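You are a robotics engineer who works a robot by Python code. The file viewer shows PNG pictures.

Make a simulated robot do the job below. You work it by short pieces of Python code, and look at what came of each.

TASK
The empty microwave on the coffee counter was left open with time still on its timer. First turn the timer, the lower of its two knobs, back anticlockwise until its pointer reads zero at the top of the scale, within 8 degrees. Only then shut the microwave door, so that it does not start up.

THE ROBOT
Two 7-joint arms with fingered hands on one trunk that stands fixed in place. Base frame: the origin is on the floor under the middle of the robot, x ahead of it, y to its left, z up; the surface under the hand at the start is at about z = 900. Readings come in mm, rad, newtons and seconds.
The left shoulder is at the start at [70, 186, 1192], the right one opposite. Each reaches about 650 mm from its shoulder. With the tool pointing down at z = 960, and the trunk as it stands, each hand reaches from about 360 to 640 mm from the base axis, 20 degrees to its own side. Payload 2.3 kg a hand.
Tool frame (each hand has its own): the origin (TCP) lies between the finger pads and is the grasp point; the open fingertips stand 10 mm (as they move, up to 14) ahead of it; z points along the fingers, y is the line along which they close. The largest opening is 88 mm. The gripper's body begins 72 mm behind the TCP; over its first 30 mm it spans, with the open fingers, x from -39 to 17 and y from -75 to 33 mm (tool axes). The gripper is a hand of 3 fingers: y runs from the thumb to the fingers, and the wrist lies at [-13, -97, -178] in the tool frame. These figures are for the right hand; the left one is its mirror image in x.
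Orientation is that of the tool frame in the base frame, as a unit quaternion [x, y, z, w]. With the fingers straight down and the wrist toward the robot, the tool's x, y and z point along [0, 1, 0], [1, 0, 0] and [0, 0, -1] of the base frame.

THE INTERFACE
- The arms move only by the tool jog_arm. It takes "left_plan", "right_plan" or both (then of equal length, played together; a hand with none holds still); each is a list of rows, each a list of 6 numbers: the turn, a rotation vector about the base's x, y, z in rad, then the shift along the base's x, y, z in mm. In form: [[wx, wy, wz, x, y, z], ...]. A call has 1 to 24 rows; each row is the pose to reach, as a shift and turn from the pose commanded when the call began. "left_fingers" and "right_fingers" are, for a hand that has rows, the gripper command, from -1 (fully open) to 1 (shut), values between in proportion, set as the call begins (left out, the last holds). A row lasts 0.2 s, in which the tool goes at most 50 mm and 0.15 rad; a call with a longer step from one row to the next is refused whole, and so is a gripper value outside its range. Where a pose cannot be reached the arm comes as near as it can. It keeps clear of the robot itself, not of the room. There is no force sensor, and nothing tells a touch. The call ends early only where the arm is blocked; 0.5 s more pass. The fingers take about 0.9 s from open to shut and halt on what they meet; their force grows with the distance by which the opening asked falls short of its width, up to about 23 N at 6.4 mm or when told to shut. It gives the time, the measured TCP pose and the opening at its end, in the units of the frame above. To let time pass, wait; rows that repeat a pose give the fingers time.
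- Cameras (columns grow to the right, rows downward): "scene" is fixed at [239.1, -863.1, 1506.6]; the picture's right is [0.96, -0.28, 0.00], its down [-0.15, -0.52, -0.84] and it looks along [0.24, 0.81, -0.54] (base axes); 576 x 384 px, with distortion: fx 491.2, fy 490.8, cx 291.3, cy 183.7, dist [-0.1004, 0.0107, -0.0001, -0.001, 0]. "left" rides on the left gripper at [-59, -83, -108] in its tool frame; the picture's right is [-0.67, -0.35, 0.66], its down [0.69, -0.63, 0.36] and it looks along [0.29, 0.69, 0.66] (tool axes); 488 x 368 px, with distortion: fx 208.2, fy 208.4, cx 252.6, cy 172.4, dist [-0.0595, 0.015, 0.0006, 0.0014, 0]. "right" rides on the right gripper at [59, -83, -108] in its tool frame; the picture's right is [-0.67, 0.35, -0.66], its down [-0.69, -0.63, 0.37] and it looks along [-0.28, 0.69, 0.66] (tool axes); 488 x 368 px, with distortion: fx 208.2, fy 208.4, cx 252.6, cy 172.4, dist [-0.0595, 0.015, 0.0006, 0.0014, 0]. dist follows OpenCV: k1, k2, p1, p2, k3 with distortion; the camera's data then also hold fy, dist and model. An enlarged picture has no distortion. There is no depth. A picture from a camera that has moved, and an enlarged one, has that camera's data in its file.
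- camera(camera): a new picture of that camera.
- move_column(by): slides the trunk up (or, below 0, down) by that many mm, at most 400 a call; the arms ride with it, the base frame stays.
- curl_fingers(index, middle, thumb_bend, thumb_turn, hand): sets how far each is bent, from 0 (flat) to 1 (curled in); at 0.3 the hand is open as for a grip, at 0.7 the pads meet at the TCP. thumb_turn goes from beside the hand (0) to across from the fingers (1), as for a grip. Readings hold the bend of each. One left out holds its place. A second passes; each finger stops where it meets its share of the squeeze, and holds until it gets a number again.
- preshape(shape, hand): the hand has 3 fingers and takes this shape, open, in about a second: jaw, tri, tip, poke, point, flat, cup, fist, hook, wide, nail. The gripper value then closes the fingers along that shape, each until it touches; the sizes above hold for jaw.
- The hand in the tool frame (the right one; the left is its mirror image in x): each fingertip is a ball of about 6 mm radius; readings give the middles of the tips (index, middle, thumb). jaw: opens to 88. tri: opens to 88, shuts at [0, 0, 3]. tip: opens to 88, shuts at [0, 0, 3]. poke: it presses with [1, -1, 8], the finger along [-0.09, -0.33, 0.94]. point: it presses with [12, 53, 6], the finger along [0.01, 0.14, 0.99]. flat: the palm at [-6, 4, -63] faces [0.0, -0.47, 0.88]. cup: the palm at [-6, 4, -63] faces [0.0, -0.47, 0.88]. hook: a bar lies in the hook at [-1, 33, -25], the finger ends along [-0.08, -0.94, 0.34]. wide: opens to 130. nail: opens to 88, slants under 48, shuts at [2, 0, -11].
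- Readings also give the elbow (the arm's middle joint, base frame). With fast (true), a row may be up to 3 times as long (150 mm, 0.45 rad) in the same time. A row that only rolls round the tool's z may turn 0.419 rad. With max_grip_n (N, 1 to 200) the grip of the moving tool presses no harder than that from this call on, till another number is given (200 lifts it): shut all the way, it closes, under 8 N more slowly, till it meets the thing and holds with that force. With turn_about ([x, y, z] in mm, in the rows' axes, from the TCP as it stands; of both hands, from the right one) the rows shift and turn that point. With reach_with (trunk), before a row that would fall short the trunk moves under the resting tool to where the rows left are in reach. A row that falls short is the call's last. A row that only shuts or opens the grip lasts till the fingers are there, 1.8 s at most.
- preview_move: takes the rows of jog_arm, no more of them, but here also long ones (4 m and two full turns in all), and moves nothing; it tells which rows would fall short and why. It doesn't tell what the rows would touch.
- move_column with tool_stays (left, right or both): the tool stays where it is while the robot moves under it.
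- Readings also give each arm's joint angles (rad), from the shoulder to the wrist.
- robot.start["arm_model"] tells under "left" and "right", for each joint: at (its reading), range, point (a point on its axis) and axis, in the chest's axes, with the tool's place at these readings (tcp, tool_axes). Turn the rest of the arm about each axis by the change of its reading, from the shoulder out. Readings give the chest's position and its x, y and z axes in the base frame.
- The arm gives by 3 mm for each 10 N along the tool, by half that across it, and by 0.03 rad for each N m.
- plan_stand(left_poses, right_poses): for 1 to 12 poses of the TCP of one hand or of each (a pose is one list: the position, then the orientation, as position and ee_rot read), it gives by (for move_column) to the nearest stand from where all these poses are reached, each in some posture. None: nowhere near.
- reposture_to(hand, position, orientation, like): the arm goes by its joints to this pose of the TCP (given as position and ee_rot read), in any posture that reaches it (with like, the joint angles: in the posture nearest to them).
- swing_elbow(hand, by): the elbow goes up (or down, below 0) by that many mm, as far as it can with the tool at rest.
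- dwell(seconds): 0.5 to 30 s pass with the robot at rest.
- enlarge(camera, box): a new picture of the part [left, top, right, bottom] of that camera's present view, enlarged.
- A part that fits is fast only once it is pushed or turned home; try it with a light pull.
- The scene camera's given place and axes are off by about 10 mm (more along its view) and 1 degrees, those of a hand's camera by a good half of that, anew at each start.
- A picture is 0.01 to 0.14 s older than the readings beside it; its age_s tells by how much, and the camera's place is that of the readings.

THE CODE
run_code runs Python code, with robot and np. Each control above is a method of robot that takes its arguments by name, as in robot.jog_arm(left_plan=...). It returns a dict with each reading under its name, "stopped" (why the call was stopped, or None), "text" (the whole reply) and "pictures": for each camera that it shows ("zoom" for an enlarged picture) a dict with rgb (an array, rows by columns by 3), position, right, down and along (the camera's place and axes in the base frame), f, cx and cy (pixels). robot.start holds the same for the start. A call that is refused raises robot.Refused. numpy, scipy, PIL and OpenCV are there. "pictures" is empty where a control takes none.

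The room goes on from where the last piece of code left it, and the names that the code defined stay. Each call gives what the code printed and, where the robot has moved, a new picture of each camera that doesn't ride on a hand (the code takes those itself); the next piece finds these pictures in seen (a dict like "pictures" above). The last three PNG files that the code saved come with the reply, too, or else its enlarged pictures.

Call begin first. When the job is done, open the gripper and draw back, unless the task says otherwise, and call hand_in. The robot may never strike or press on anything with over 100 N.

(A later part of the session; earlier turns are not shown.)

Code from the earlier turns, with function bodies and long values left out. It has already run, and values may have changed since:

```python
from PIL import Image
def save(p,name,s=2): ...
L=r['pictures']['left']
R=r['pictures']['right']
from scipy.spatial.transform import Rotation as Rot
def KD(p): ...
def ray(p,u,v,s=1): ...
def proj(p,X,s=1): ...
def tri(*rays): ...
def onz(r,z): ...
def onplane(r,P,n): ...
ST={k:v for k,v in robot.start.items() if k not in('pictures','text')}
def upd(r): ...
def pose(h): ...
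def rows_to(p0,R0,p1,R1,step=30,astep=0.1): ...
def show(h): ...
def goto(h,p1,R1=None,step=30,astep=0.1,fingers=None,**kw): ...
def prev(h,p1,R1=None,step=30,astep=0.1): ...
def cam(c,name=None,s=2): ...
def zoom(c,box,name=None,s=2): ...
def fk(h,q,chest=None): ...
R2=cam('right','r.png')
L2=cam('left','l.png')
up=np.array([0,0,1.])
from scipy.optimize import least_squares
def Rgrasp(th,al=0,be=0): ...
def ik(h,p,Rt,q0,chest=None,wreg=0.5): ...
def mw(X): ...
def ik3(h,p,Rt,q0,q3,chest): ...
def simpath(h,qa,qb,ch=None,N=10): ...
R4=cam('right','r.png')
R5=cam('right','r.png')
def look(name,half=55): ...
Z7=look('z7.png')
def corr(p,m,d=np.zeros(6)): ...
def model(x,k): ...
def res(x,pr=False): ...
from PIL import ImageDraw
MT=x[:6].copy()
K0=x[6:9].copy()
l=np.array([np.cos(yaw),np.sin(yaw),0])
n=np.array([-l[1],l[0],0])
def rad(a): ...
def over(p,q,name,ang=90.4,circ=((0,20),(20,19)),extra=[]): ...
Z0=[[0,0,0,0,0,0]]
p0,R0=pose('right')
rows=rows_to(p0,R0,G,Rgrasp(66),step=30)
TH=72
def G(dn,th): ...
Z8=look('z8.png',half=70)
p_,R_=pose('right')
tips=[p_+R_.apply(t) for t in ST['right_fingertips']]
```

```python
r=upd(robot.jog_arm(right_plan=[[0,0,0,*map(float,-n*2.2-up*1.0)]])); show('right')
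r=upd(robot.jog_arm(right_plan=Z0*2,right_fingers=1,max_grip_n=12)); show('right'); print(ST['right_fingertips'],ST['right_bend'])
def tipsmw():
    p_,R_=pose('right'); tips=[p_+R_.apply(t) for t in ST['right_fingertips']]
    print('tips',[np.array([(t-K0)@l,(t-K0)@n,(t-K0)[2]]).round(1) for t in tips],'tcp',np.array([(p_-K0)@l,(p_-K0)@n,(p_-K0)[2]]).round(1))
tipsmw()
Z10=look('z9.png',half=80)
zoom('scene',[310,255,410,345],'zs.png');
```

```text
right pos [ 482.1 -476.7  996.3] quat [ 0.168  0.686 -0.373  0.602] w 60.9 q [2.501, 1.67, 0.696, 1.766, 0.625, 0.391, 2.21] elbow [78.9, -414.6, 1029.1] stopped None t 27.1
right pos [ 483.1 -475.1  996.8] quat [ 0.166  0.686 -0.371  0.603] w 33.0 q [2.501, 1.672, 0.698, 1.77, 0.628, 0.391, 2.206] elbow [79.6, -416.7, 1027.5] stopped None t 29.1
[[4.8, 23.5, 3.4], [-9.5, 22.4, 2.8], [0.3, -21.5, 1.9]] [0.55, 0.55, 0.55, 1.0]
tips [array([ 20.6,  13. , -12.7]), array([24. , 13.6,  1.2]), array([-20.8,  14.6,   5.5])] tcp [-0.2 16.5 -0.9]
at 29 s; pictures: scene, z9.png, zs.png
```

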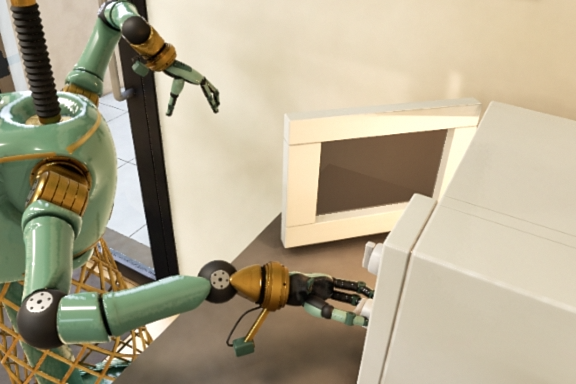

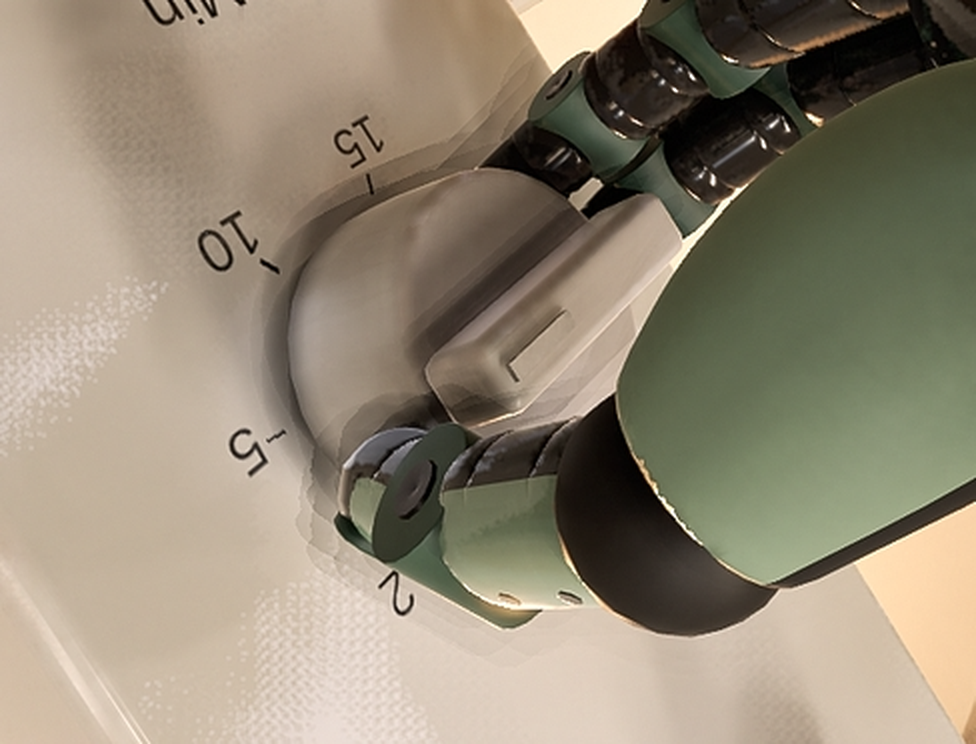

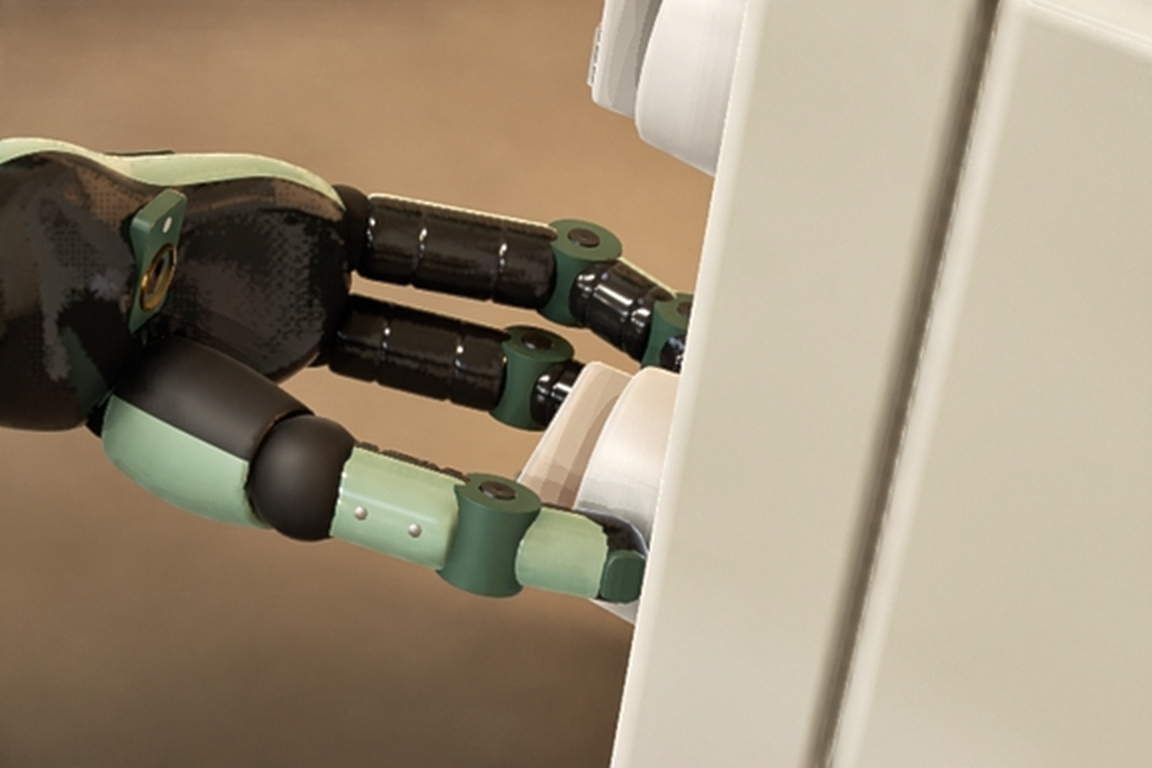

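```python
def turn(deg,step=4):
    p_,R_=pose('right'); A=K0+n*((p_-K0)@n)
    N=int(np.ceil(abs(deg)/step))
    rows=[list(map(float,np.r_[n*np.radians(deg)*i/N,0,0,0])) for i in range(1,N+1)]
    ta=A-p_
    r=upd(robot.jog_arm(right_plan=rows,turn_about=list(map(float,ta)))); show('right'); tipsmw()
    p2,R2_=pose('right'); print('turned',np.degrees((R2_*R_.inv()).as_rotvec()@n))
turn(45)
Z11=look('z9.png',half=80); over(Z11,corr(Z11,MT),'z9.png',ang=45.4,circ=((0,19.5),(20,18.5)))
```

```text
right pos [ 482.3 -475.7  997.9] quat [-0.109  0.7   -0.573  0.413] w 32.6 q [2.485, 1.368, 0.719, 1.714, 0.939, 0.913, 1.58] elbow [121.8, -407.8, 1078.8] stopped None t 31.8
tips [array([  5.1,  13.2, -22.9]), array([ 19.1,  13.9, -15.6]), array([-11.6,  14.4,  18.6])] tcp [-1.2 16.6  0.2]
turned 45.06755012806091
at 32 s; pictures: scene, z9.png
```

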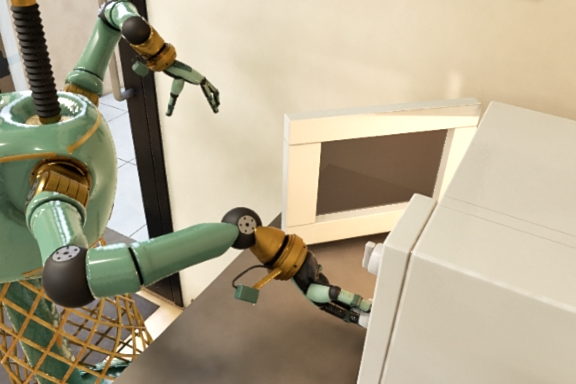

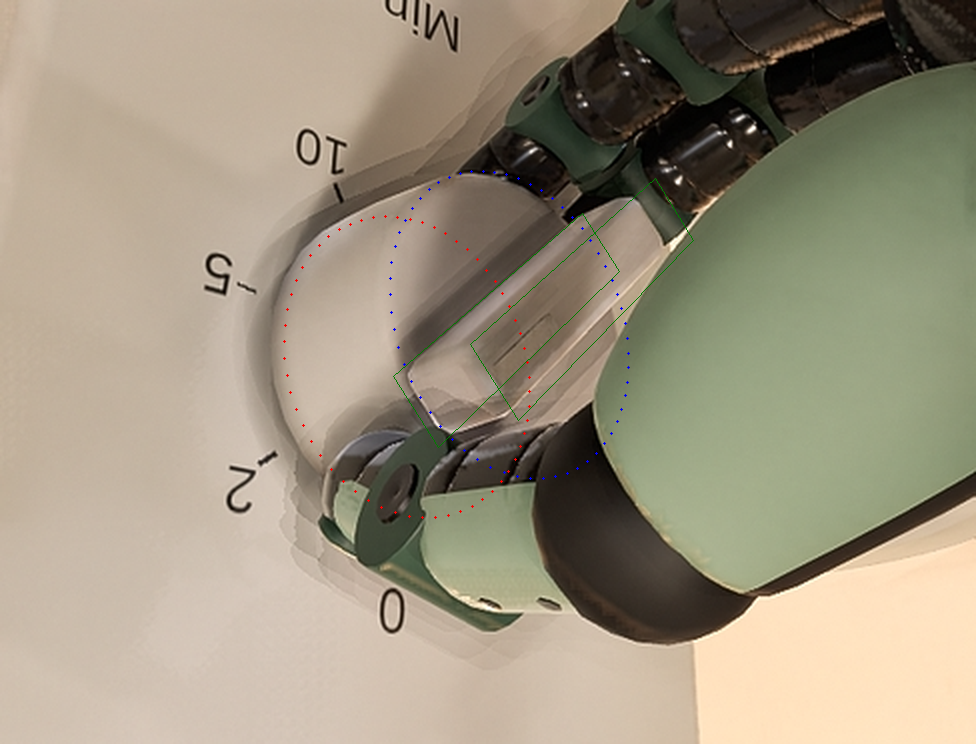

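```python
turn(43)
Z12=look('z9.png',half=80); over(Z12,corr(Z12,MT),'z10.png',ang=2.4,circ=((0,19.5),(20,18.5)))
```

```text
right pos [ 483.6 -474.7  998.1] quat [ 0.359 -0.609  0.685 -0.175] w 32.4 q [2.379, 0.997, 0.62, 1.587, 0.988, 1.253, 1.274] elbow [176.7, -371.0, 1127.4] stopped None t 34.3
tips [array([-11.8,  12.2, -19.9]), array([  2.1,  13.1, -24. ]), array([ 5.4, 14.2, 20.9])] tcp [ 0.4 16.4  0.4]
turned 43.12035421167976
at 34 s; pictures: scene, z9.png, z10.png
```

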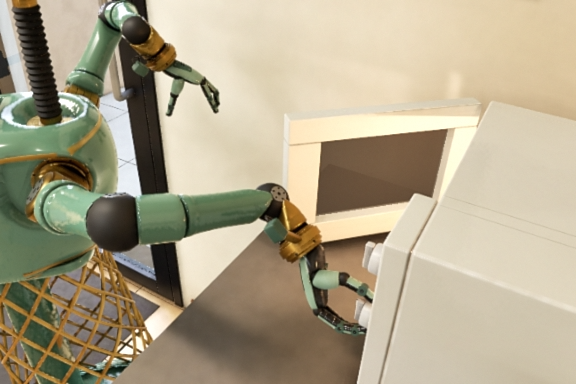

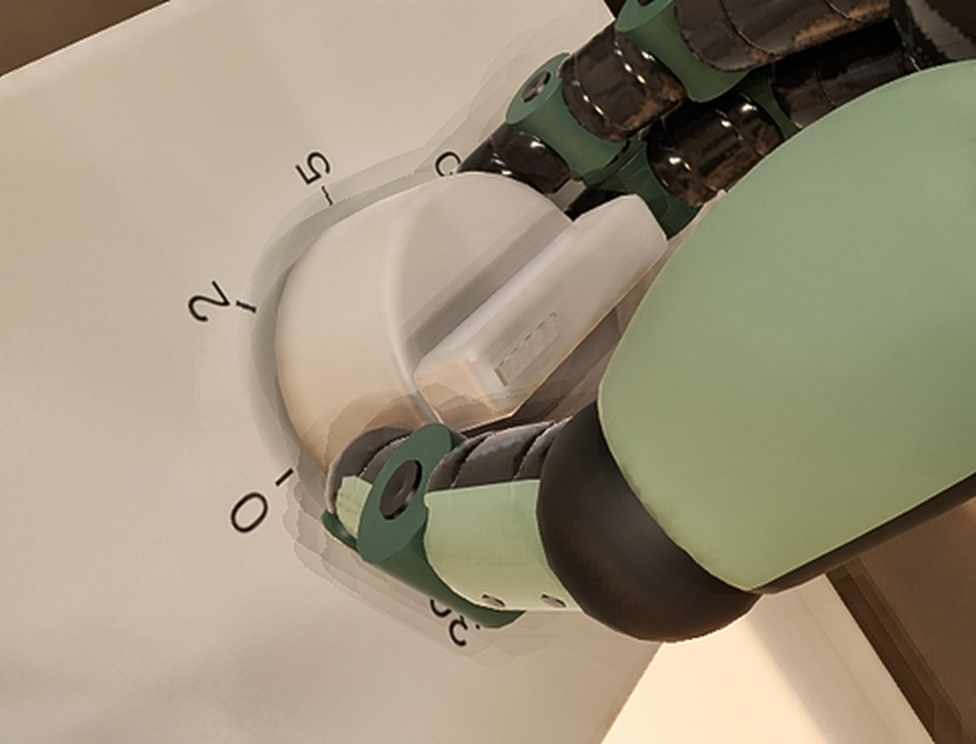

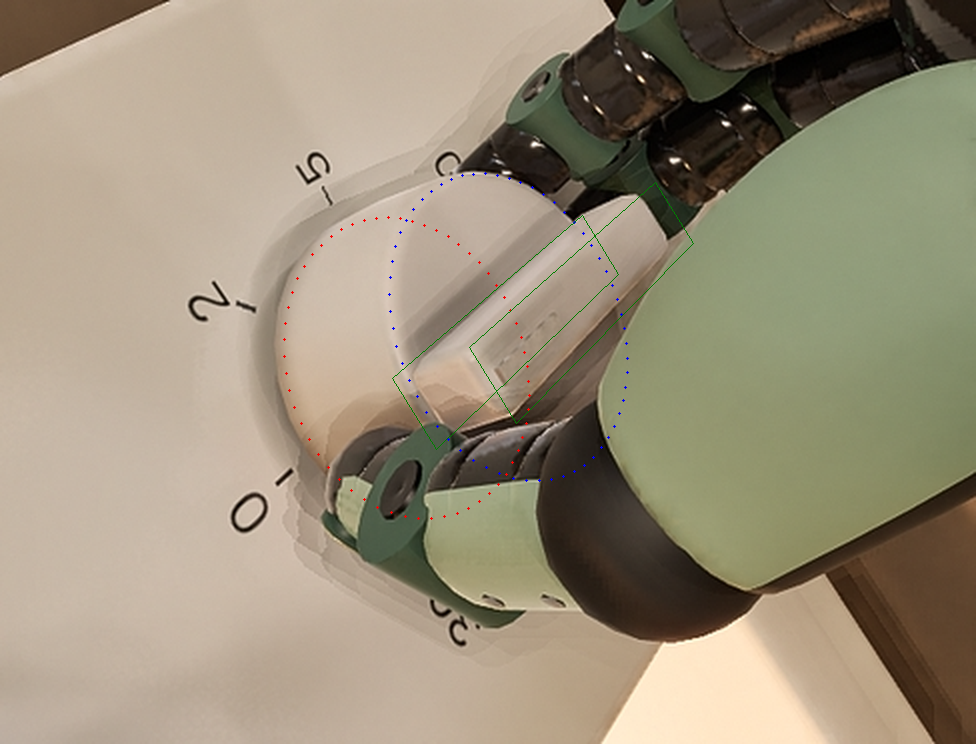

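```python
def measure(p,ticks,pts,depth=33.7):
    def f(d):
        q=corr(p,MT,d); return np.r_[d[:3]/0.7,d[3:]/0.003,np.concatenate([(proj(q,K0+rad(k)*23.7,2)[0]-uv)/1.5 for k,uv in ticks.items()])]
    s=least_squares(f,np.zeros(6),x_scale='jac'); q=corr(p,MT,s.x)
    out=[]
    for uv in pts:
        X=onplane(ray(q,*uv,2),K0+n*depth,n)-K0; out.append(X); print('  pt l,up',round(X@l,1),round(X[2],1),'ang',np.degrees(np.arctan2(-X@l,X[2])).round(1))
    D=out[0]-out[-1]; print('dir',np.degrees(np.arctan2(-D@l,D[2])).round(1),'cost',round(s.cost,1)); return q
q=measure(Z12,{0:(285,476),50:(246,306),100:(327,196)},[(502,375),(554,317)])
print('before');_=measure(Z10,{100:(277,436),150:(269,266),200:(370,183)},[(514,372),(565,315)])
```

```text
pt l,up -0.3 17.8 ang 1.1
  pt l,up -0.6 7.2 ang 4.6
dir -1.3 cost 1.0
before
  pt l,up -17.8 0.1 ang 89.6
  pt l,up -7.5 -0.5 ang 93.6
dir 86.6 cost 1.1
at 34 s; pictures: none, as the robot has not moved
```

```python
r=upd(robot.jog_arm(right_plan=Z0*4,right_fingers=1-2*60/88)); show('right')
p_,R_=pose('right')
goto('right',p_+n*45,R_,step=12)
goto('right',K0+n*90+l*0+up*25,Rgrasp(15),step=15)
Z13=look('z9.png',half=50)
save(Z13['full'],'r.png')
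```

```text
right pos [ 483.3 -477.2  998.1] quat [ 0.359 -0.608  0.686 -0.176] w 58.4 q [2.375, 0.993, 0.62, 1.581, 0.99, 1.251, 1.274] elbow [177.5, -370.0, 1126.1] stopped None t 36.3
right pos [ 450.7 -445.1  999.9] quat [ 0.359 -0.609  0.686 -0.176] w 58.4 q [2.489, 1.059, 0.599, 1.852, 0.953, 1.419, 1.386] elbow [156.9, -380.4, 1128.5] stopped None t 37.7
  err [-0.839  0.221  1.8  ] 0.09
right pos [ 431.9 -420.9 1021.9] quat [-0.183  0.685 -0.611  0.352] w 58.4 q [2.688, 1.375, 0.709, 2.068, 0.953, 1.365, 1.578] elbow [111.9, -405.4, 1087.7] stopped None t 39.2
  err [ 0.533  1.939 -0.789] 0.31
at 39 s; pictures: scene, z9.png, r.png
```

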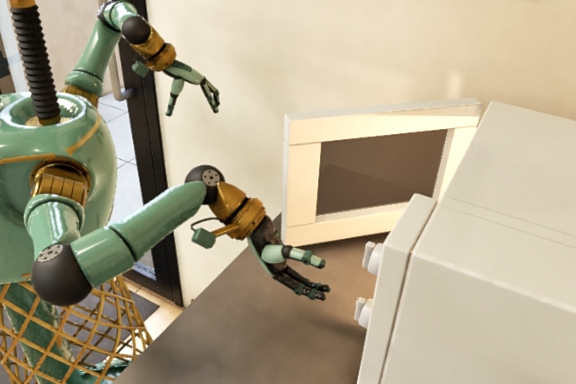

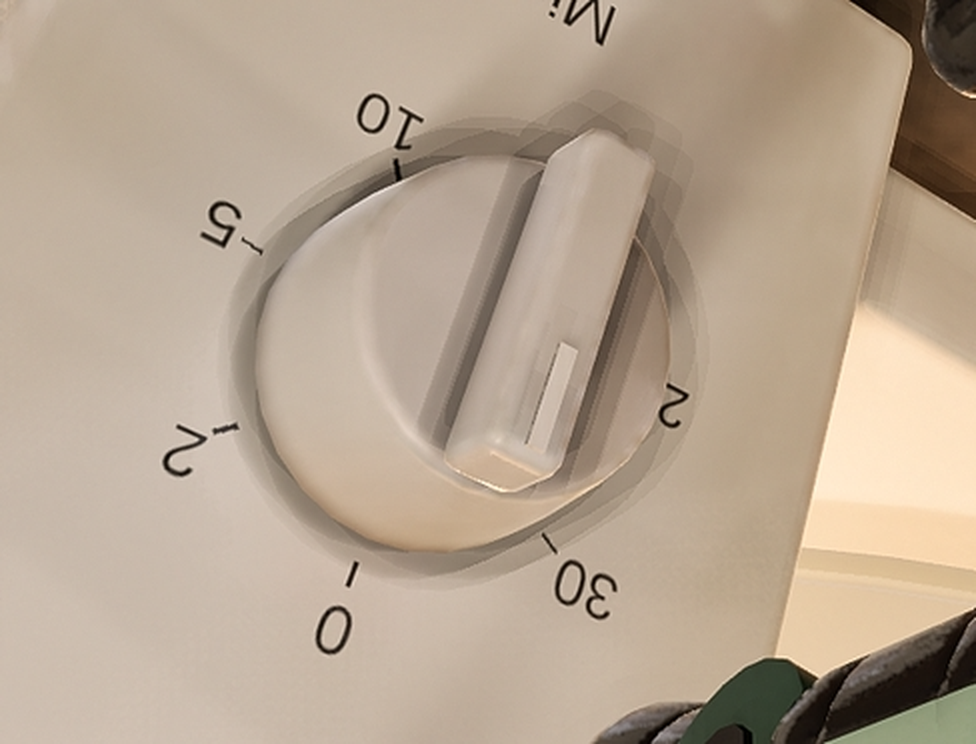

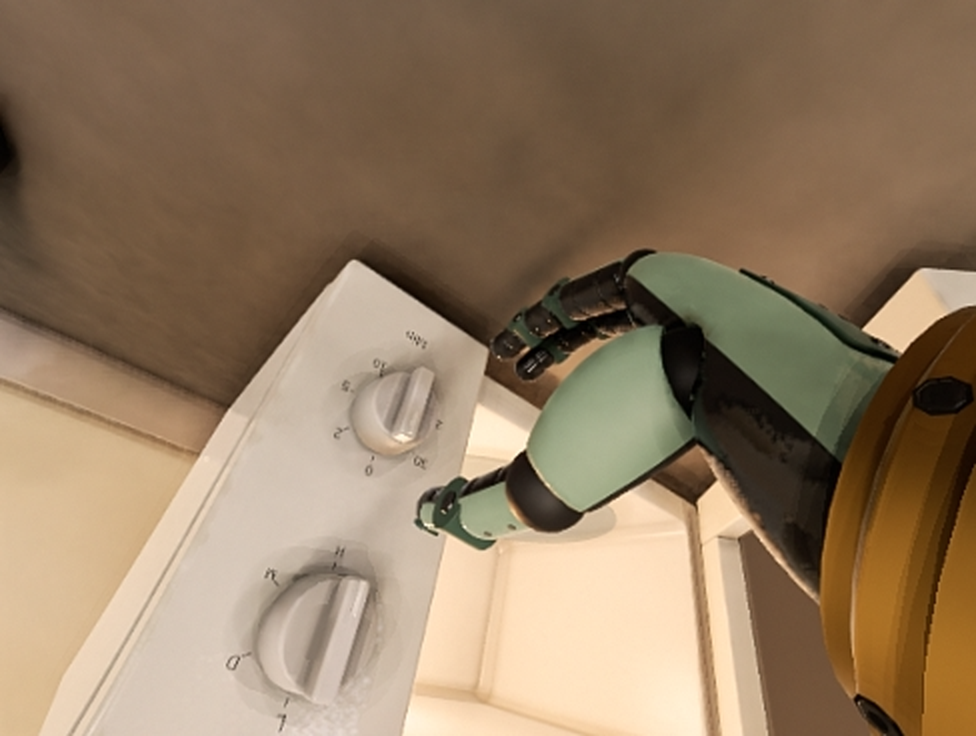

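```python
q=measure(Z13,{0:(352,574),50:(226,429),100:(252,246),150:(397,169),300:(549,543)},[(538,447),(570,345)])
print('bar edge');_=measure(Z13,{0:(352,574),50:(226,429),100:(252,246),150:(397,169),300:(549,543)},[(563,455),(654,165)],depth=32)
def mw(X): X=np.array(X)-K0; return np.array([X@l,X@n,X[2]+K0[2]]).round(1)
def W(a,b,z): return K0*[1,1,0]+l*a+n*b+up*z
Rc,R2c,R4c,R5c=[corr(p,MT) for p in (R,R2,R4,R5)]; R7c=corr(Z7['full'],MT); R13c=corr(Z13['full'],MT)
def T(nm,*rs):
    X,e=tri(*rs); print(nm,X.round(1),'mw',mw(X),e); return X
T('door inner bottom',ray(Rc,285,242,2),ray(R2c,82,259,2),ray(R4c,741,68,2),ray(R5c,852,267,2))
T('door outer bottom',ray(Rc,262,222,2),ray(R2c,16,251,2),ray(R4c,780,64,2),ray(R5c,904,264,2))
T('door inner seam low',ray(Rc,299,212,2),ray(R2c,76,216,2),ray(R4c,765,106,2))
T('door inner seam up',ray(Rc,390,65,2),ray(R4c,875,309,2))
T('handle bottom',ray(Rc,261,153,2),ray(R4c,840,124,2))
T('handle low post',ray(Rc,272,142,2),ray(R4c,846,142,2))
T('handle up post',ray(Rc,327,8,2),ray(R4c,945,290,2))
T('hinge bottom',ray(Rc,449,143,2),ray(R7c,609,246,2),ray(R13c,698,502,2))
T('panel bl',ray(Rc,480,338,2),ray(R5c,468,374,2),ray(R13c,489,348,2),ray(R7c,383,264,2))
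print('L handle',T('hb',ray(L,701,290,2),ray(L2,858,142,2)),T('outer bottom',ray(L,769,293,2),ray(L2,932,145,2)))
print(mw(onz(ray(L2,669,74,2),915)), mw(onz(ray(L2,932,145,2),915)))
print('counter corner',onz(ray(L2,601,268,2),900),mw(onz(ray(L2,601,268,2),900)))
```

```text
pt l,up 0.3 17.8 ang -0.8
  pt l,up 0.1 6.8 ang -1.2
dir -0.5 cost 1.2
bar edge
  pt l,up 3.8 16.6 ang -12.8
  pt l,up 3.8 -17.4 ang -167.9
dir -0.0 cost 1.2
door inner bottom [ 438.5 -230.6  915. ] mw [140.7 221.1 915. ] [2.2, 1.5, 1.4, 0.6]
door outer bottom [ 437.5 -203.7  915.8] mw [159.  240.9 915.8] [2.4, 1.3, 0.9, 0.3]
door inner seam low [ 439.3 -228.7  960.6] mw [142.6 222.  960.6] [2.8, 1.8, 1.2]
door inner seam up [ 442.6 -227.5 1123.7] mw [ 145.8  220.5 1123.7] [1.1, 1.1]
handle bottom [ 462.3 -163.4  955.5] mw [205.  252.  955.5] [1.3, 1.3]
handle low post [ 460.5 -169.5  977.6] mw [199.5 248.9 977.6] [1.2, 1.2]
handle up post [ 461.2 -167.4 1105.2] mw [ 201.5  249.9 1105.2] [0.8, 0.8]
hinge bottom [ 769.5 -235.4  923.2] mw [371.9 -15.9 923.2] [3.0, 1.4, 1.7]
panel bl [ 531.  -448.5  918. ] mw [ 52.5   1.5 918. ] [0.5, 1.4, 0.4, 0.6]
hb [ 467.2 -161.2  952.2] mw [210.  250.  952.2] [1.1, 1.1]
outer bottom [ 442.5 -201.2  913.1] mw [164.3 239.1 913.1] [1.3, 1.3]
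L handle [ 467.169 -161.248  952.206] [ 442.518 -201.244  913.117]
[410.    0.5 915. ] [165.3 239.4 915. ]
counter corner [627.271  55.441 900.   ] [476.4 290.6 900. ]
at 39 s; pictures: none, as the robot has not moved
```

```python
r=upd(robot.move_column(by=215)); show('right'); show('left'); print(ST['chest position'],ST['trunk travel left (down, up)'])
R14=cam('right','r.png')
HC=np.array([393.,-4.])
def doorpt(phi,s,off,z):
    # phi: opening angle; s: distance from free edge; off: stand-off from the outer face
    v=np.array([55.5+s,off])-HC; a=-np.radians(phi)
    v=np.array([[np.cos(a),-np.sin(a)],[np.sin(a),np.cos(a)]])@v+HC
    return W(v[0],v[1],z)
print(mw(doorpt(45.6,0,0,915)),mw(doorpt(45.6,24,37,955)))
def Rpush(yw,pitch=15,th=20): return Rot.from_euler('z',-yw,degrees=True)*Rot.from_rotvec(-l*np.radians(pitch)*-1)*Rgrasp(th)
print(Rpush(0).apply([0,0,1]),Rpush(15).apply([0,0,1]))
```

```text
right pos [ 434.1 -422.7 1235.7] quat [-0.185  0.684 -0.611  0.353] w 58.4 q [2.669, 1.377, 0.726, 2.068, 0.948, 1.367, 1.578] elbow [110.2, -408.2, 1303.9] stopped None t 42.3
left pos [ 320.   111.1 1252.6] quat [ 0.708  0.707  0.    -0.001] w 87.5 q [2.588, 0.778, 1.4, 2.225, 1.836, 1.487, -1.73] elbow [166.0, 329.3, 1406.4] stopped None t 42.3
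[5.4, -2.2, 1258.3] [-815.0, 25.0]
[159.7 239.9 915. ] [202.9 248.7 955. ]
[ 0.682 -0.684 -0.259] [ 0.481 -0.837 -0.259]
at 42 s; pictures: scene, r.png
```

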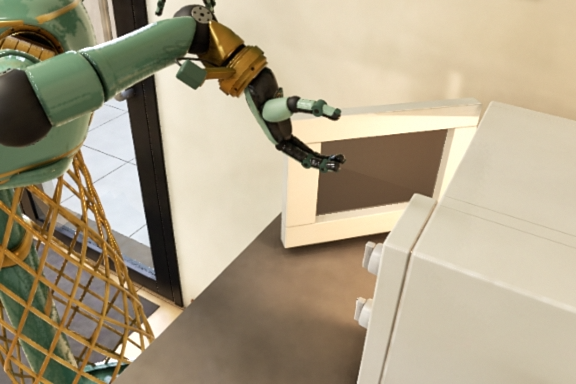

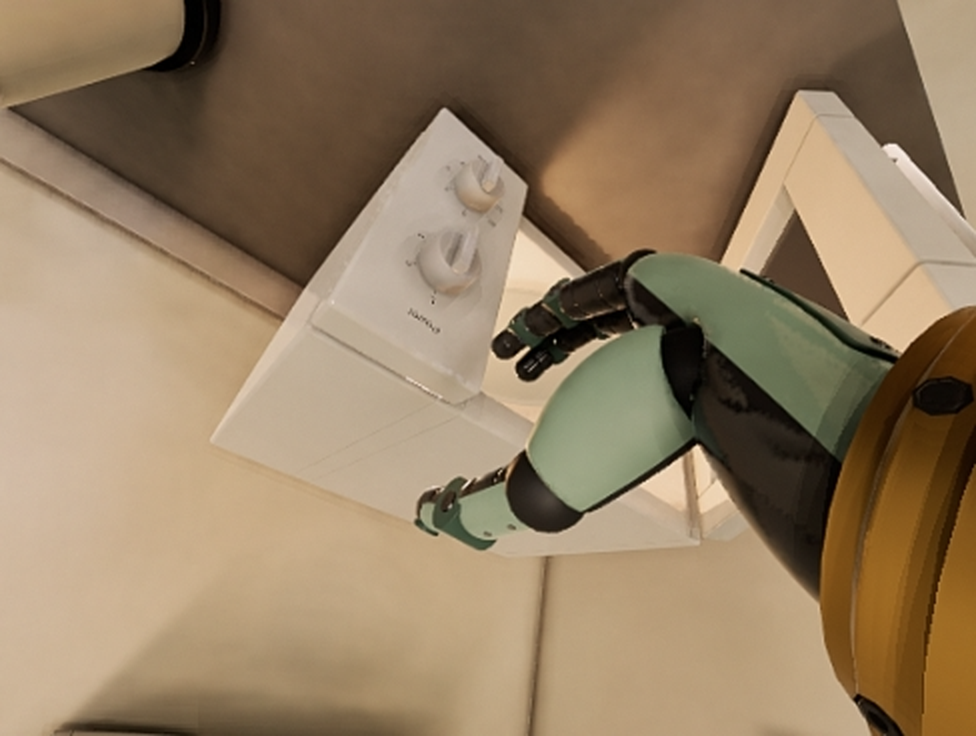

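```python
r=upd(robot.preshape(shape='poke',hand='right')); print(ST['right_fingertips'],ST['right_bend'],ST['right_gripper_width'])
PK=np.array([1,-1,2.])  # centre of the pressing ball
S_=70; ZP=1144
def pushpose(phi,off,z=ZP,s=S_):
    Rr=Rpush(15*phi/45.6); return doorpt(phi,s,off+6,z)-Rr.apply(PK),Rr
def chain(h,poses,step=50,astep=0.14):
    p0,R0=pose(h); rows=[]; pa,Ra=p0,R0
    for pb,Rb in poses:
        w=(Rb*Ra.inv()).as_rotvec(); N=int(max(1,np.ceil(np.linalg.norm(pb-pa)/step),np.ceil(np.linalg.norm(w)/astep)))
        for i in range(1,N+1):
            Ri=Rot.from_rotvec(w*i/N)*Ra; rows.append(list(map(float,np.r_[(Ri*R0.inv()).as_rotvec(),pa+(pb-pa)*i/N-p0])))
        pa,Ra=pb,Rb
    return rows
ps=[pushpose(45.6,35,1245),pushpose(45.6,35)]+[pushpose(ph,0) for ph in (45.6,36,27,18,9,0,-1.5)]
for p_,R_ in ps: print(p_.round(0),mw(p_))
rows=chain('right',ps); print(len(rows)); print(robot.preview_move(right_plan=rows)['text'])
q=np.array(ST['right_joint angles'])
for p_,R_ in ps:
    q,e=ik('right',p_,R_,q); pts=fk('right',q)[2]; print(q.round(2),round(e,1),'elb',pts[3].round(0),'wr',pts[5].round(0))
```

```text
[[0.5, 6.4, 4.5], [-7.6, -2.6, -36.7], [11.1, 2.2, -30.3]] [0.66, 0.91, 1.0, 0.91] 0.0
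[ 509. -161. 1245.] [ 239.8  220.3 1244.9]
[ 509. -161. 1144.] [ 239.8  220.3 1143.9]
[ 509. -196. 1144.] [ 214.8  195.8 1143.9]
[ 510. -241. 1144.] [ 184.1  163.1 1143.9]
[ 518. -282. 1144.] [ 160.8  128.2 1143.9]
[ 533. -322. 1144.] [ 143.2   90.1 1143.9]
[ 553. -358. 1144.] [ 131.7   49.7 1143.9]
[ 579. -391. 1144.] [ 126.8    8.1 1143.9]
[ 584. -396. 1144.] [ 126.6    1.1 1143.9]
16
every row is in reach
right fingertips at the last pose, as now bent (base frame): [[586.0, -397.0, 1137.0], [563.0, -368.0, 1158.0], [554.0, -381.0, 1146.0]]
[2.15 0.14 1.15 1.16 1.51 1.57 2.15] 0.0 elb [ 269. -196. 1376.] wr [ 418.  -44. 1383.]
[1.97 0.17 1.05 1.34 1.36 1.43 2.41] 0.0 elb [ 287. -203. 1336.] wr [ 418.  -44. 1282.]
[2.   0.29 1.02 1.44 1.33 1.39 2.39] 0.0 elb [ 282. -232. 1340.] wr [ 417.  -79. 1282.]
[2.04 0.47 0.97 1.56 1.27 1.31 2.31] 0.0 elb [ 267. -273. 1342.] wr [ 412. -129. 1282.]
[2.06 0.61 0.94 1.57 1.22 1.22 2.18] 0.0 elb [ 253. -302. 1339.] wr [ 415. -176. 1282.]
[2.05 0.71 0.92 1.49 1.22 1.11 1.99] 0.0 elb [ 243. -321. 1331.] wr [ 424. -221. 1282.]
[2.01 0.75 0.93 1.32 1.28 0.99 1.75] 0.0 elb [ 241. -328. 1321.] wr [ 439. -263. 1282.]
[1.9  0.72 1.   1.03 1.42 0.89 1.43] 0.0 elb [ 250. -323. 1307.] wr [ 460. -302. 1282.]
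[1.88 0.71 1.01 0.96 1.45 0.88 1.36] 0.0 elb [ 253. -320. 1303.] wr [ 464. -308. 1282.]
at 44 s; pictures: scene
```

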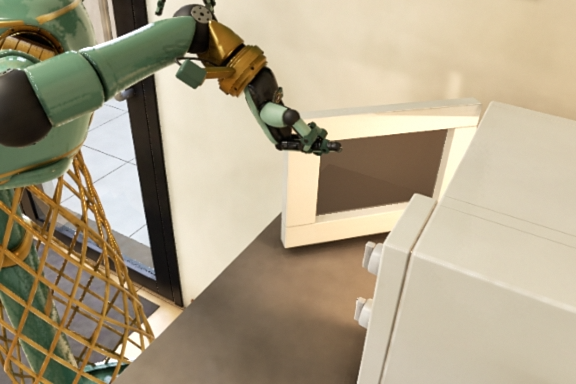

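```python
PK=np.array(ST['right_fingertips'][0])
goto('left',[290,150,1253])
def run(h,poses,step=40,astep=0.1,**kw):
    rows=chain(h,poses,step,astep); assert len(rows)<=24,len(rows)
    r=upd(robot.jog_arm(**{h+'_plan':rows},**kw)); show(h); p_,R_=pose(h)
    print('  err',p_-poses[-1][0],np.degrees((R_*poses[-1][1].inv()).magnitude()).round(2),'tip mw',mw(p_+R_.apply(ST[h+'_fingertips'][0])),ST[h+'_fingertips'][0]); return r
p_,R_=pose('right')
run('right',[(p_+up*15,R_),pushpose(45.6,40,1250)],step=30)
R15=cam('right','r.png')
```

```text
left pos [ 289.   152.2 1254.3] quat [ 0.708  0.707  0.    -0.001] w 87.5 q [2.674, 1.002, 1.429, 2.354, 1.916, 1.573, -1.805] elbow [138.0, 367.7, 1383.9] stopped None t 45.6
  err [-1.   2.2  1.3] 0.0
right pos [ 509.1 -157.1 1255.4] quat [-0.07   0.788 -0.555  0.257] w 0.0 q [2.208, 0.12, 1.114, 1.15, 1.566, 1.571, 2.135] elbow [261.0, -191.3, 1384.7] stopped None t 48.8
  err [ 2.705  0.136 -1.739] 0.48 tip mw [ 240.3  221.1 1254.4] [1.7, -0.3, 3.0]
at 49 s; pictures: scene, r.png
```

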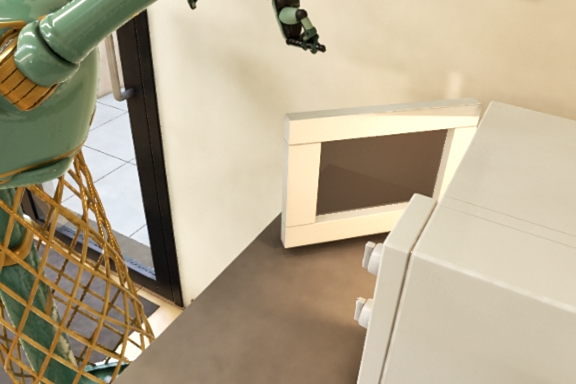

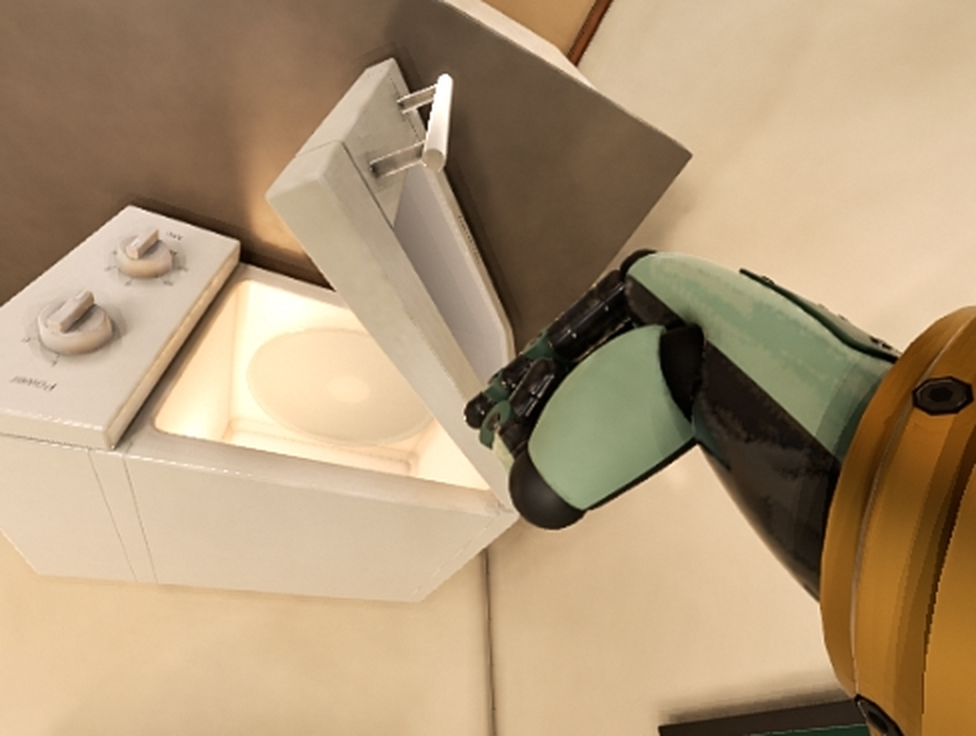

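```python
PK=np.array(ST['right_fingertips'][0])
R15c=corr(R15,MT); R14c=corr(R14,MT)
T('outer seam up',ray(R15c,343,141,2),ray(Rc,358,31,2))
T('outer bottom',ray(R15c,394,58,2),ray(Rc,262,222,2),ray(R4c,780,64,2))
print('top outer',[mw(onz(ray(R15c,320,178,2),z)) for z in (1162,1168)],'top inner',[mw(onz(ray(R15c,266,196,2),z)) for z in (1162,1168)])
print('handle top',[mw(onz(ray(R15c,434,159,2),z)) for z in (1120,1130,1140)])
print('panel top',mw(onplane(ray(R15c,106,432,2),K0,n)))
def overdoor(p,q,phi,name):
    im=Image.fromarray(p['rgb'].astype(np.uint8)); im=im.resize((im.width*2,im.height*2),Image.LANCZOS); d=ImageDraw.Draw(im)
    def ln(A,B,c): 
        uv=proj(q,[A+(B-A)*t for t in np.linspace(0,1,12)],2); d.line([tuple(u) for u in uv],fill=c)
    for z in (915,1124,1166):
        for off in (0,-27): ln(doorpt(phi,0,off,z),doorpt(phi,337,off,z),'red' if off==0 else 'blue')
    for off in (0,-27): ln(doorpt(phi,0,off,915),doorpt(phi,0,off,1166),'red')
    ln(doorpt(phi,24,37,955),doorpt(phi,24,37,1130),'green')
    u=proj(q,doorpt(phi,S_,0,ZP),2)[0]; d.ellipse([u[0]-4,u[1]-4,u[0]+4,u[1]+4],outline='magenta',width=2)
    im.save(name)
overdoor(R15,R15c,45.6,'o1.png')
```

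```text
outer seam up [ 438.7 -202.7 1123.9] mw [ 160.6  240.8 1123.9] [0.6, 0.6]
outer bottom [ 438.2 -202.9  914.1] mw [160.1 241.  914.1] [0.9, 1.8, 1.1]
top outer [array([ 159.3,  236.6, 1162. ]), array([ 160.2,  239.7, 1168. ])] top inner [array([ 139.2,  218.7, 1162. ]), array([ 140.7,  222.5, 1168. ])]
handle top [array([ 204.8,  249. , 1120. ]), array([ 203.9,  252.7, 1130. ]), array([ 203.1,  256.4, 1140. ])]
panel top [  56.1    0.  1170. ]
at 49 s; pictures: o1.png
```

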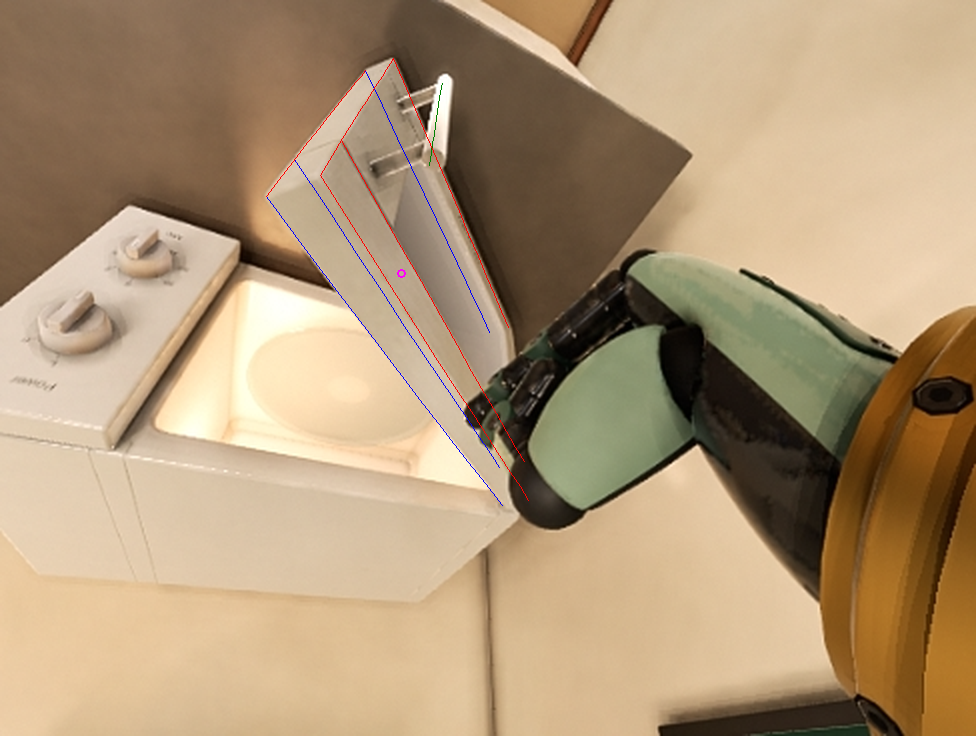

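```python
ZP=1146
def pushpose(phi,off,z=None,s=None):
    Rr=Rpush(15*phi/45.6); return doorpt(phi,S_ if s is None else s,off+6,ZP if z is None else z)-Rr.apply(PK),Rr
run('right',[pushpose(45.6,25,1200),pushpose(45.6,20)],step=20,max_grip_n=200)
run('right',[pushpose(45.6,6)]+[pushpose(ph,0) for ph in np.linspace(45.6,20,16)],step=10)
R16=cam('right'); overdoor(R16,corr(R16,MT),20,'o1.png')
```

```text
right pos [ 506.8 -176.3 1148. ] quat [-0.068  0.79  -0.552  0.259] w 0.0 q [2.044, 0.216, 0.984, 1.431, 1.398, 1.389, 2.429] elbow [277.6, -215.1, 1345.3] stopped None t 50.4
  err [-2.276 -0.835  0.934] 0.26 tip mw [ 225.1  209.1 1146.9] [1.7, -0.3, 3.0]
right pos [ 529.2 -310.8 1145.6] quat [-0.124  0.785 -0.53   0.295] w 0.0 q [2.112, 0.672, 0.86, 1.536, 1.262, 1.115, 2.056] elbow [237.6, -316.0, 1342.4] stopped None t 55.1
  err [ 0.352  1.515 -1.466] 0.42 tip mw [ 147.3   98.2 1143.8] [1.2, 0.8, 2.6]
at 55 s; pictures: scene, o1.png
```

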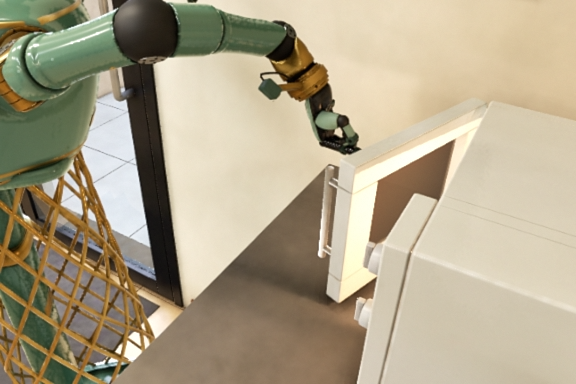

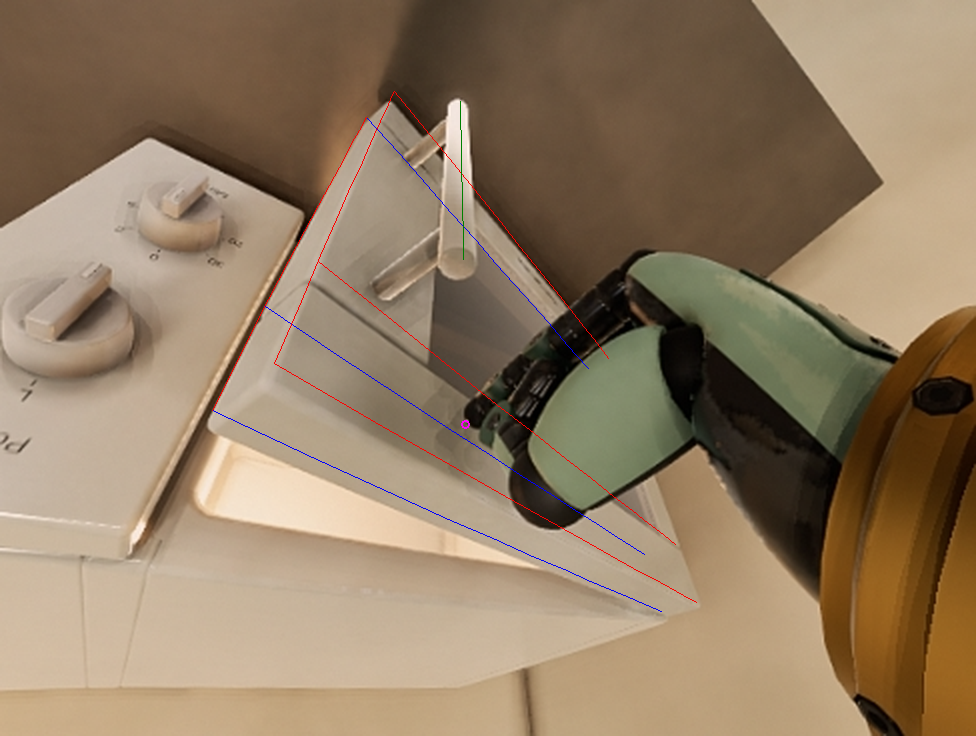

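```python
run('right',[pushpose(ph,0) for ph in np.linspace(19,2,16)],step=10)
R17=cam('right'); overdoor(R17,corr(R17,MT),0,'o1.png')
zoom('scene',[380,90,520,240],'zs.png');
```

```text
right pos [ 572.  -383.3 1147.7] quat [-0.167  0.777 -0.515  0.32 ] w 0.0 q [1.998, 0.731, 0.901, 1.134, 1.426, 0.902, 1.518] elbow [242.9, -324.4, 1318.5] stopped None t 58.8
  err [-0.588  0.291  0.634] 0.45 tip mw [ 126.6   16.6 1145.9] [1.2, 0.8, 2.6]
at 59 s; pictures: scene, o1.png, zs.png
```

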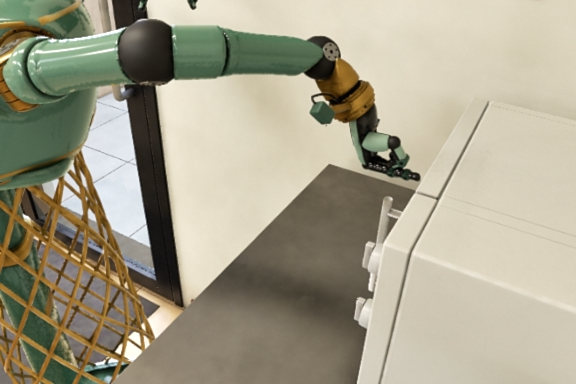

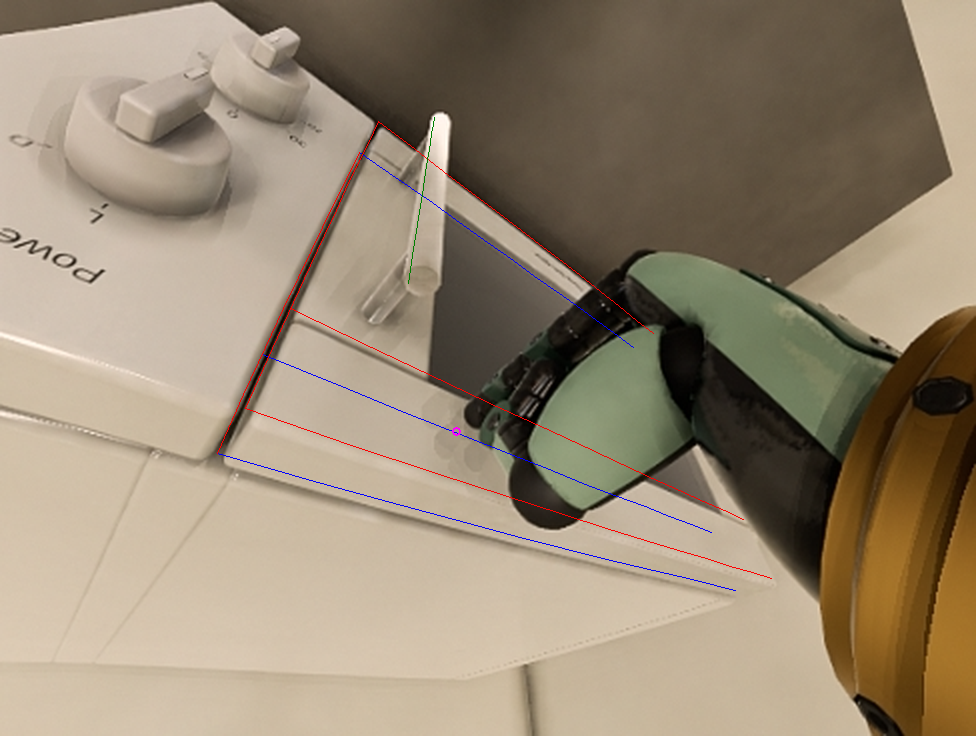

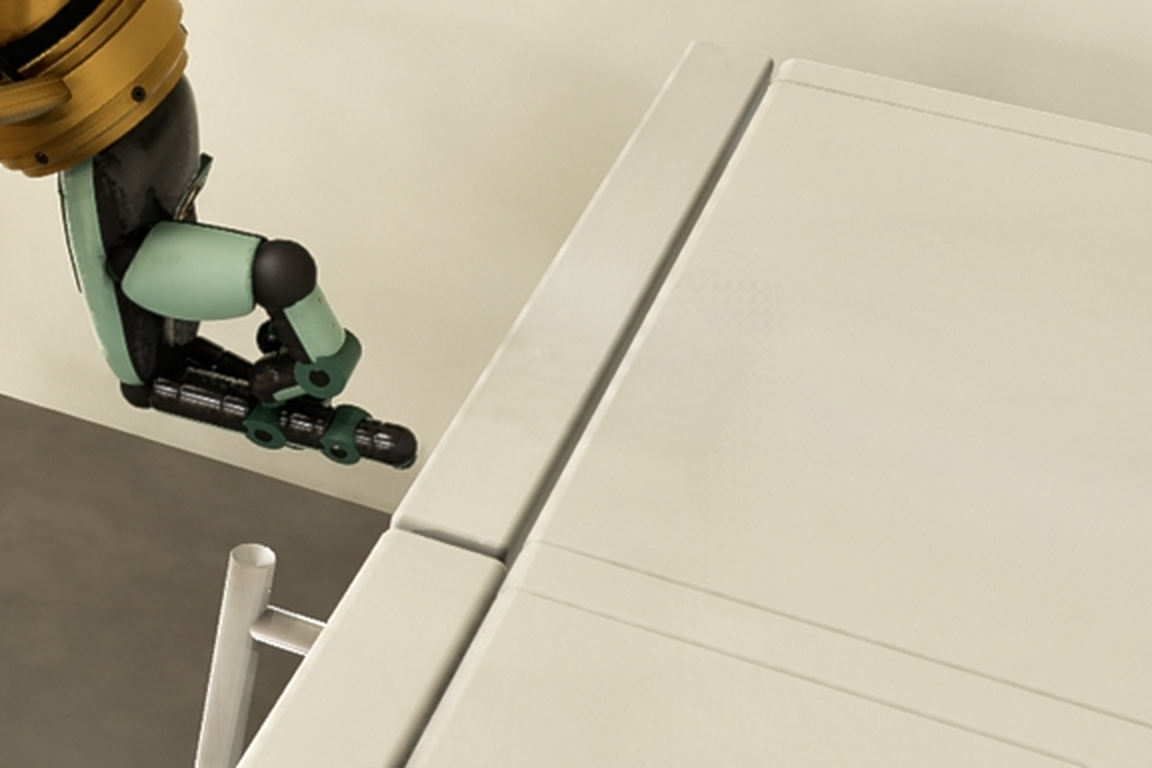

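```python
A=zoom('scene',[395,160,465,225])
run('right',[pushpose(0,4),pushpose(0,1),pushpose(0,-2),pushpose(0,-4)],step=4)
B=zoom('scene',[395,160,465,225])
run('right',[pushpose(0,10),pushpose(0,50)],step=15)
robot.dwell(seconds=2)
C=zoom('scene',[395,160,465,225])
Image.fromarray(np.hstack([A['rgb'],B['rgb'],C['rgb']]).astype(np.uint8)).save('cmp.png')
```

```text
right pos [ 578.6 -391.  1146.9] quat [-0.173  0.774 -0.513  0.329] w 0.0 q [1.948, 0.709, 0.923, 1.023, 1.475, 0.867, 1.419] elbow [248.6, -320.5, 1311.9] stopped None t 60.3
  err [-2.996  2.404 -0.166] 0.37 tip mw [ 125.9    6.4 1145.1] [1.2, 0.8, 2.6]
right pos [ 547.8 -358.  1146.5] quat [-0.169  0.775 -0.515  0.325] w 0.0 q [2.098, 0.796, 0.848, 1.426, 1.288, 0.956, 1.752] elbow [229.1, -337.6, 1328.4] stopped None t 61.7
  err [ 4.317 -2.85  -0.566] 0.33 tip mw [ 126.7   51.5 1146.2] [1.3, -0.8, 2.3]
at 64 s; pictures: scene, cmp.png
```

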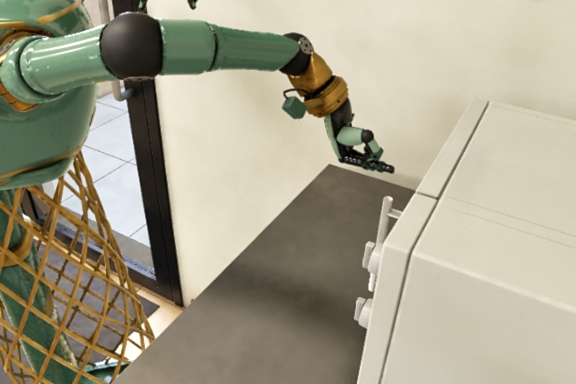

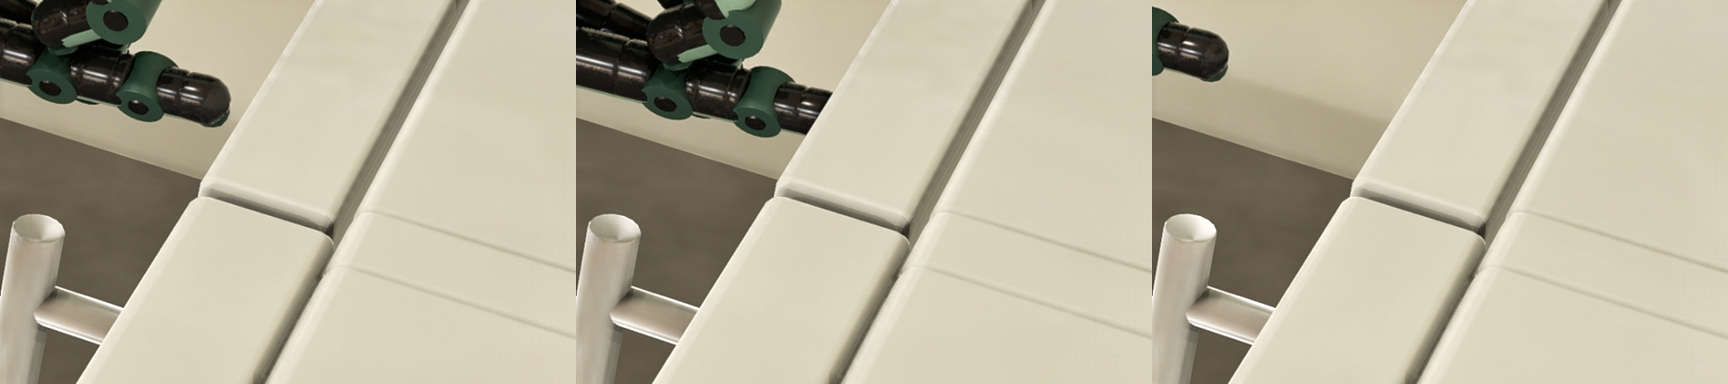

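```python
p_,R_=pose('right')
run('right',[(p_+n*50+up*20,R_),(W(40,150,1170),Rpush(0,10,20))],step=25)
r=upd(robot.preshape(shape='jaw',hand='right')); r=upd(robot.jog_arm(right_plan=Z0*3,right_fingers=-1)); show('right')
robot.dwell(seconds=3)
Z20=look('z9.png',half=42); save(Z20['full'],'r.png')
q=corr(Z20,MT); print({k:proj(q,K0+rad(k)*23.7,2)[0].round(0) for k in (0,50,100,300)},[proj(q,K0+n*33.7+up*r_,2)[0].round(0) for r_ in (17.8,7.1)])
```

```text
right pos [ 416.2 -353.  1169.2] quat [-0.166  0.747 -0.542  0.347] w 0.0 q [2.525, 1.283, 0.709, 2.267, 0.988, 1.347, 1.979] elbow [130.7, -400.9, 1312.8] stopped None t 65.7
  err [-1.155 -0.898 -0.8  ] 0.29 tip mw [  37.1  147.9 1169.1] [1.3, -0.8, 2.3]
right pos [ 416.1 -353.4 1171. ] quat [-0.166  0.747 -0.542  0.347] w 85.6 q [2.524, 1.281, 0.709, 2.265, 0.988, 1.347, 1.979] elbow [131.7, -402.6, 1312.3] stopped None t 67.4
{0: array([382., 523.]), 50: array([266., 413.]), 100: array([271., 300.]), 300: array([547., 535.])} [array([509., 345.]), array([529., 292.])]
at 70 s; pictures: scene, z9.png, r.png
```

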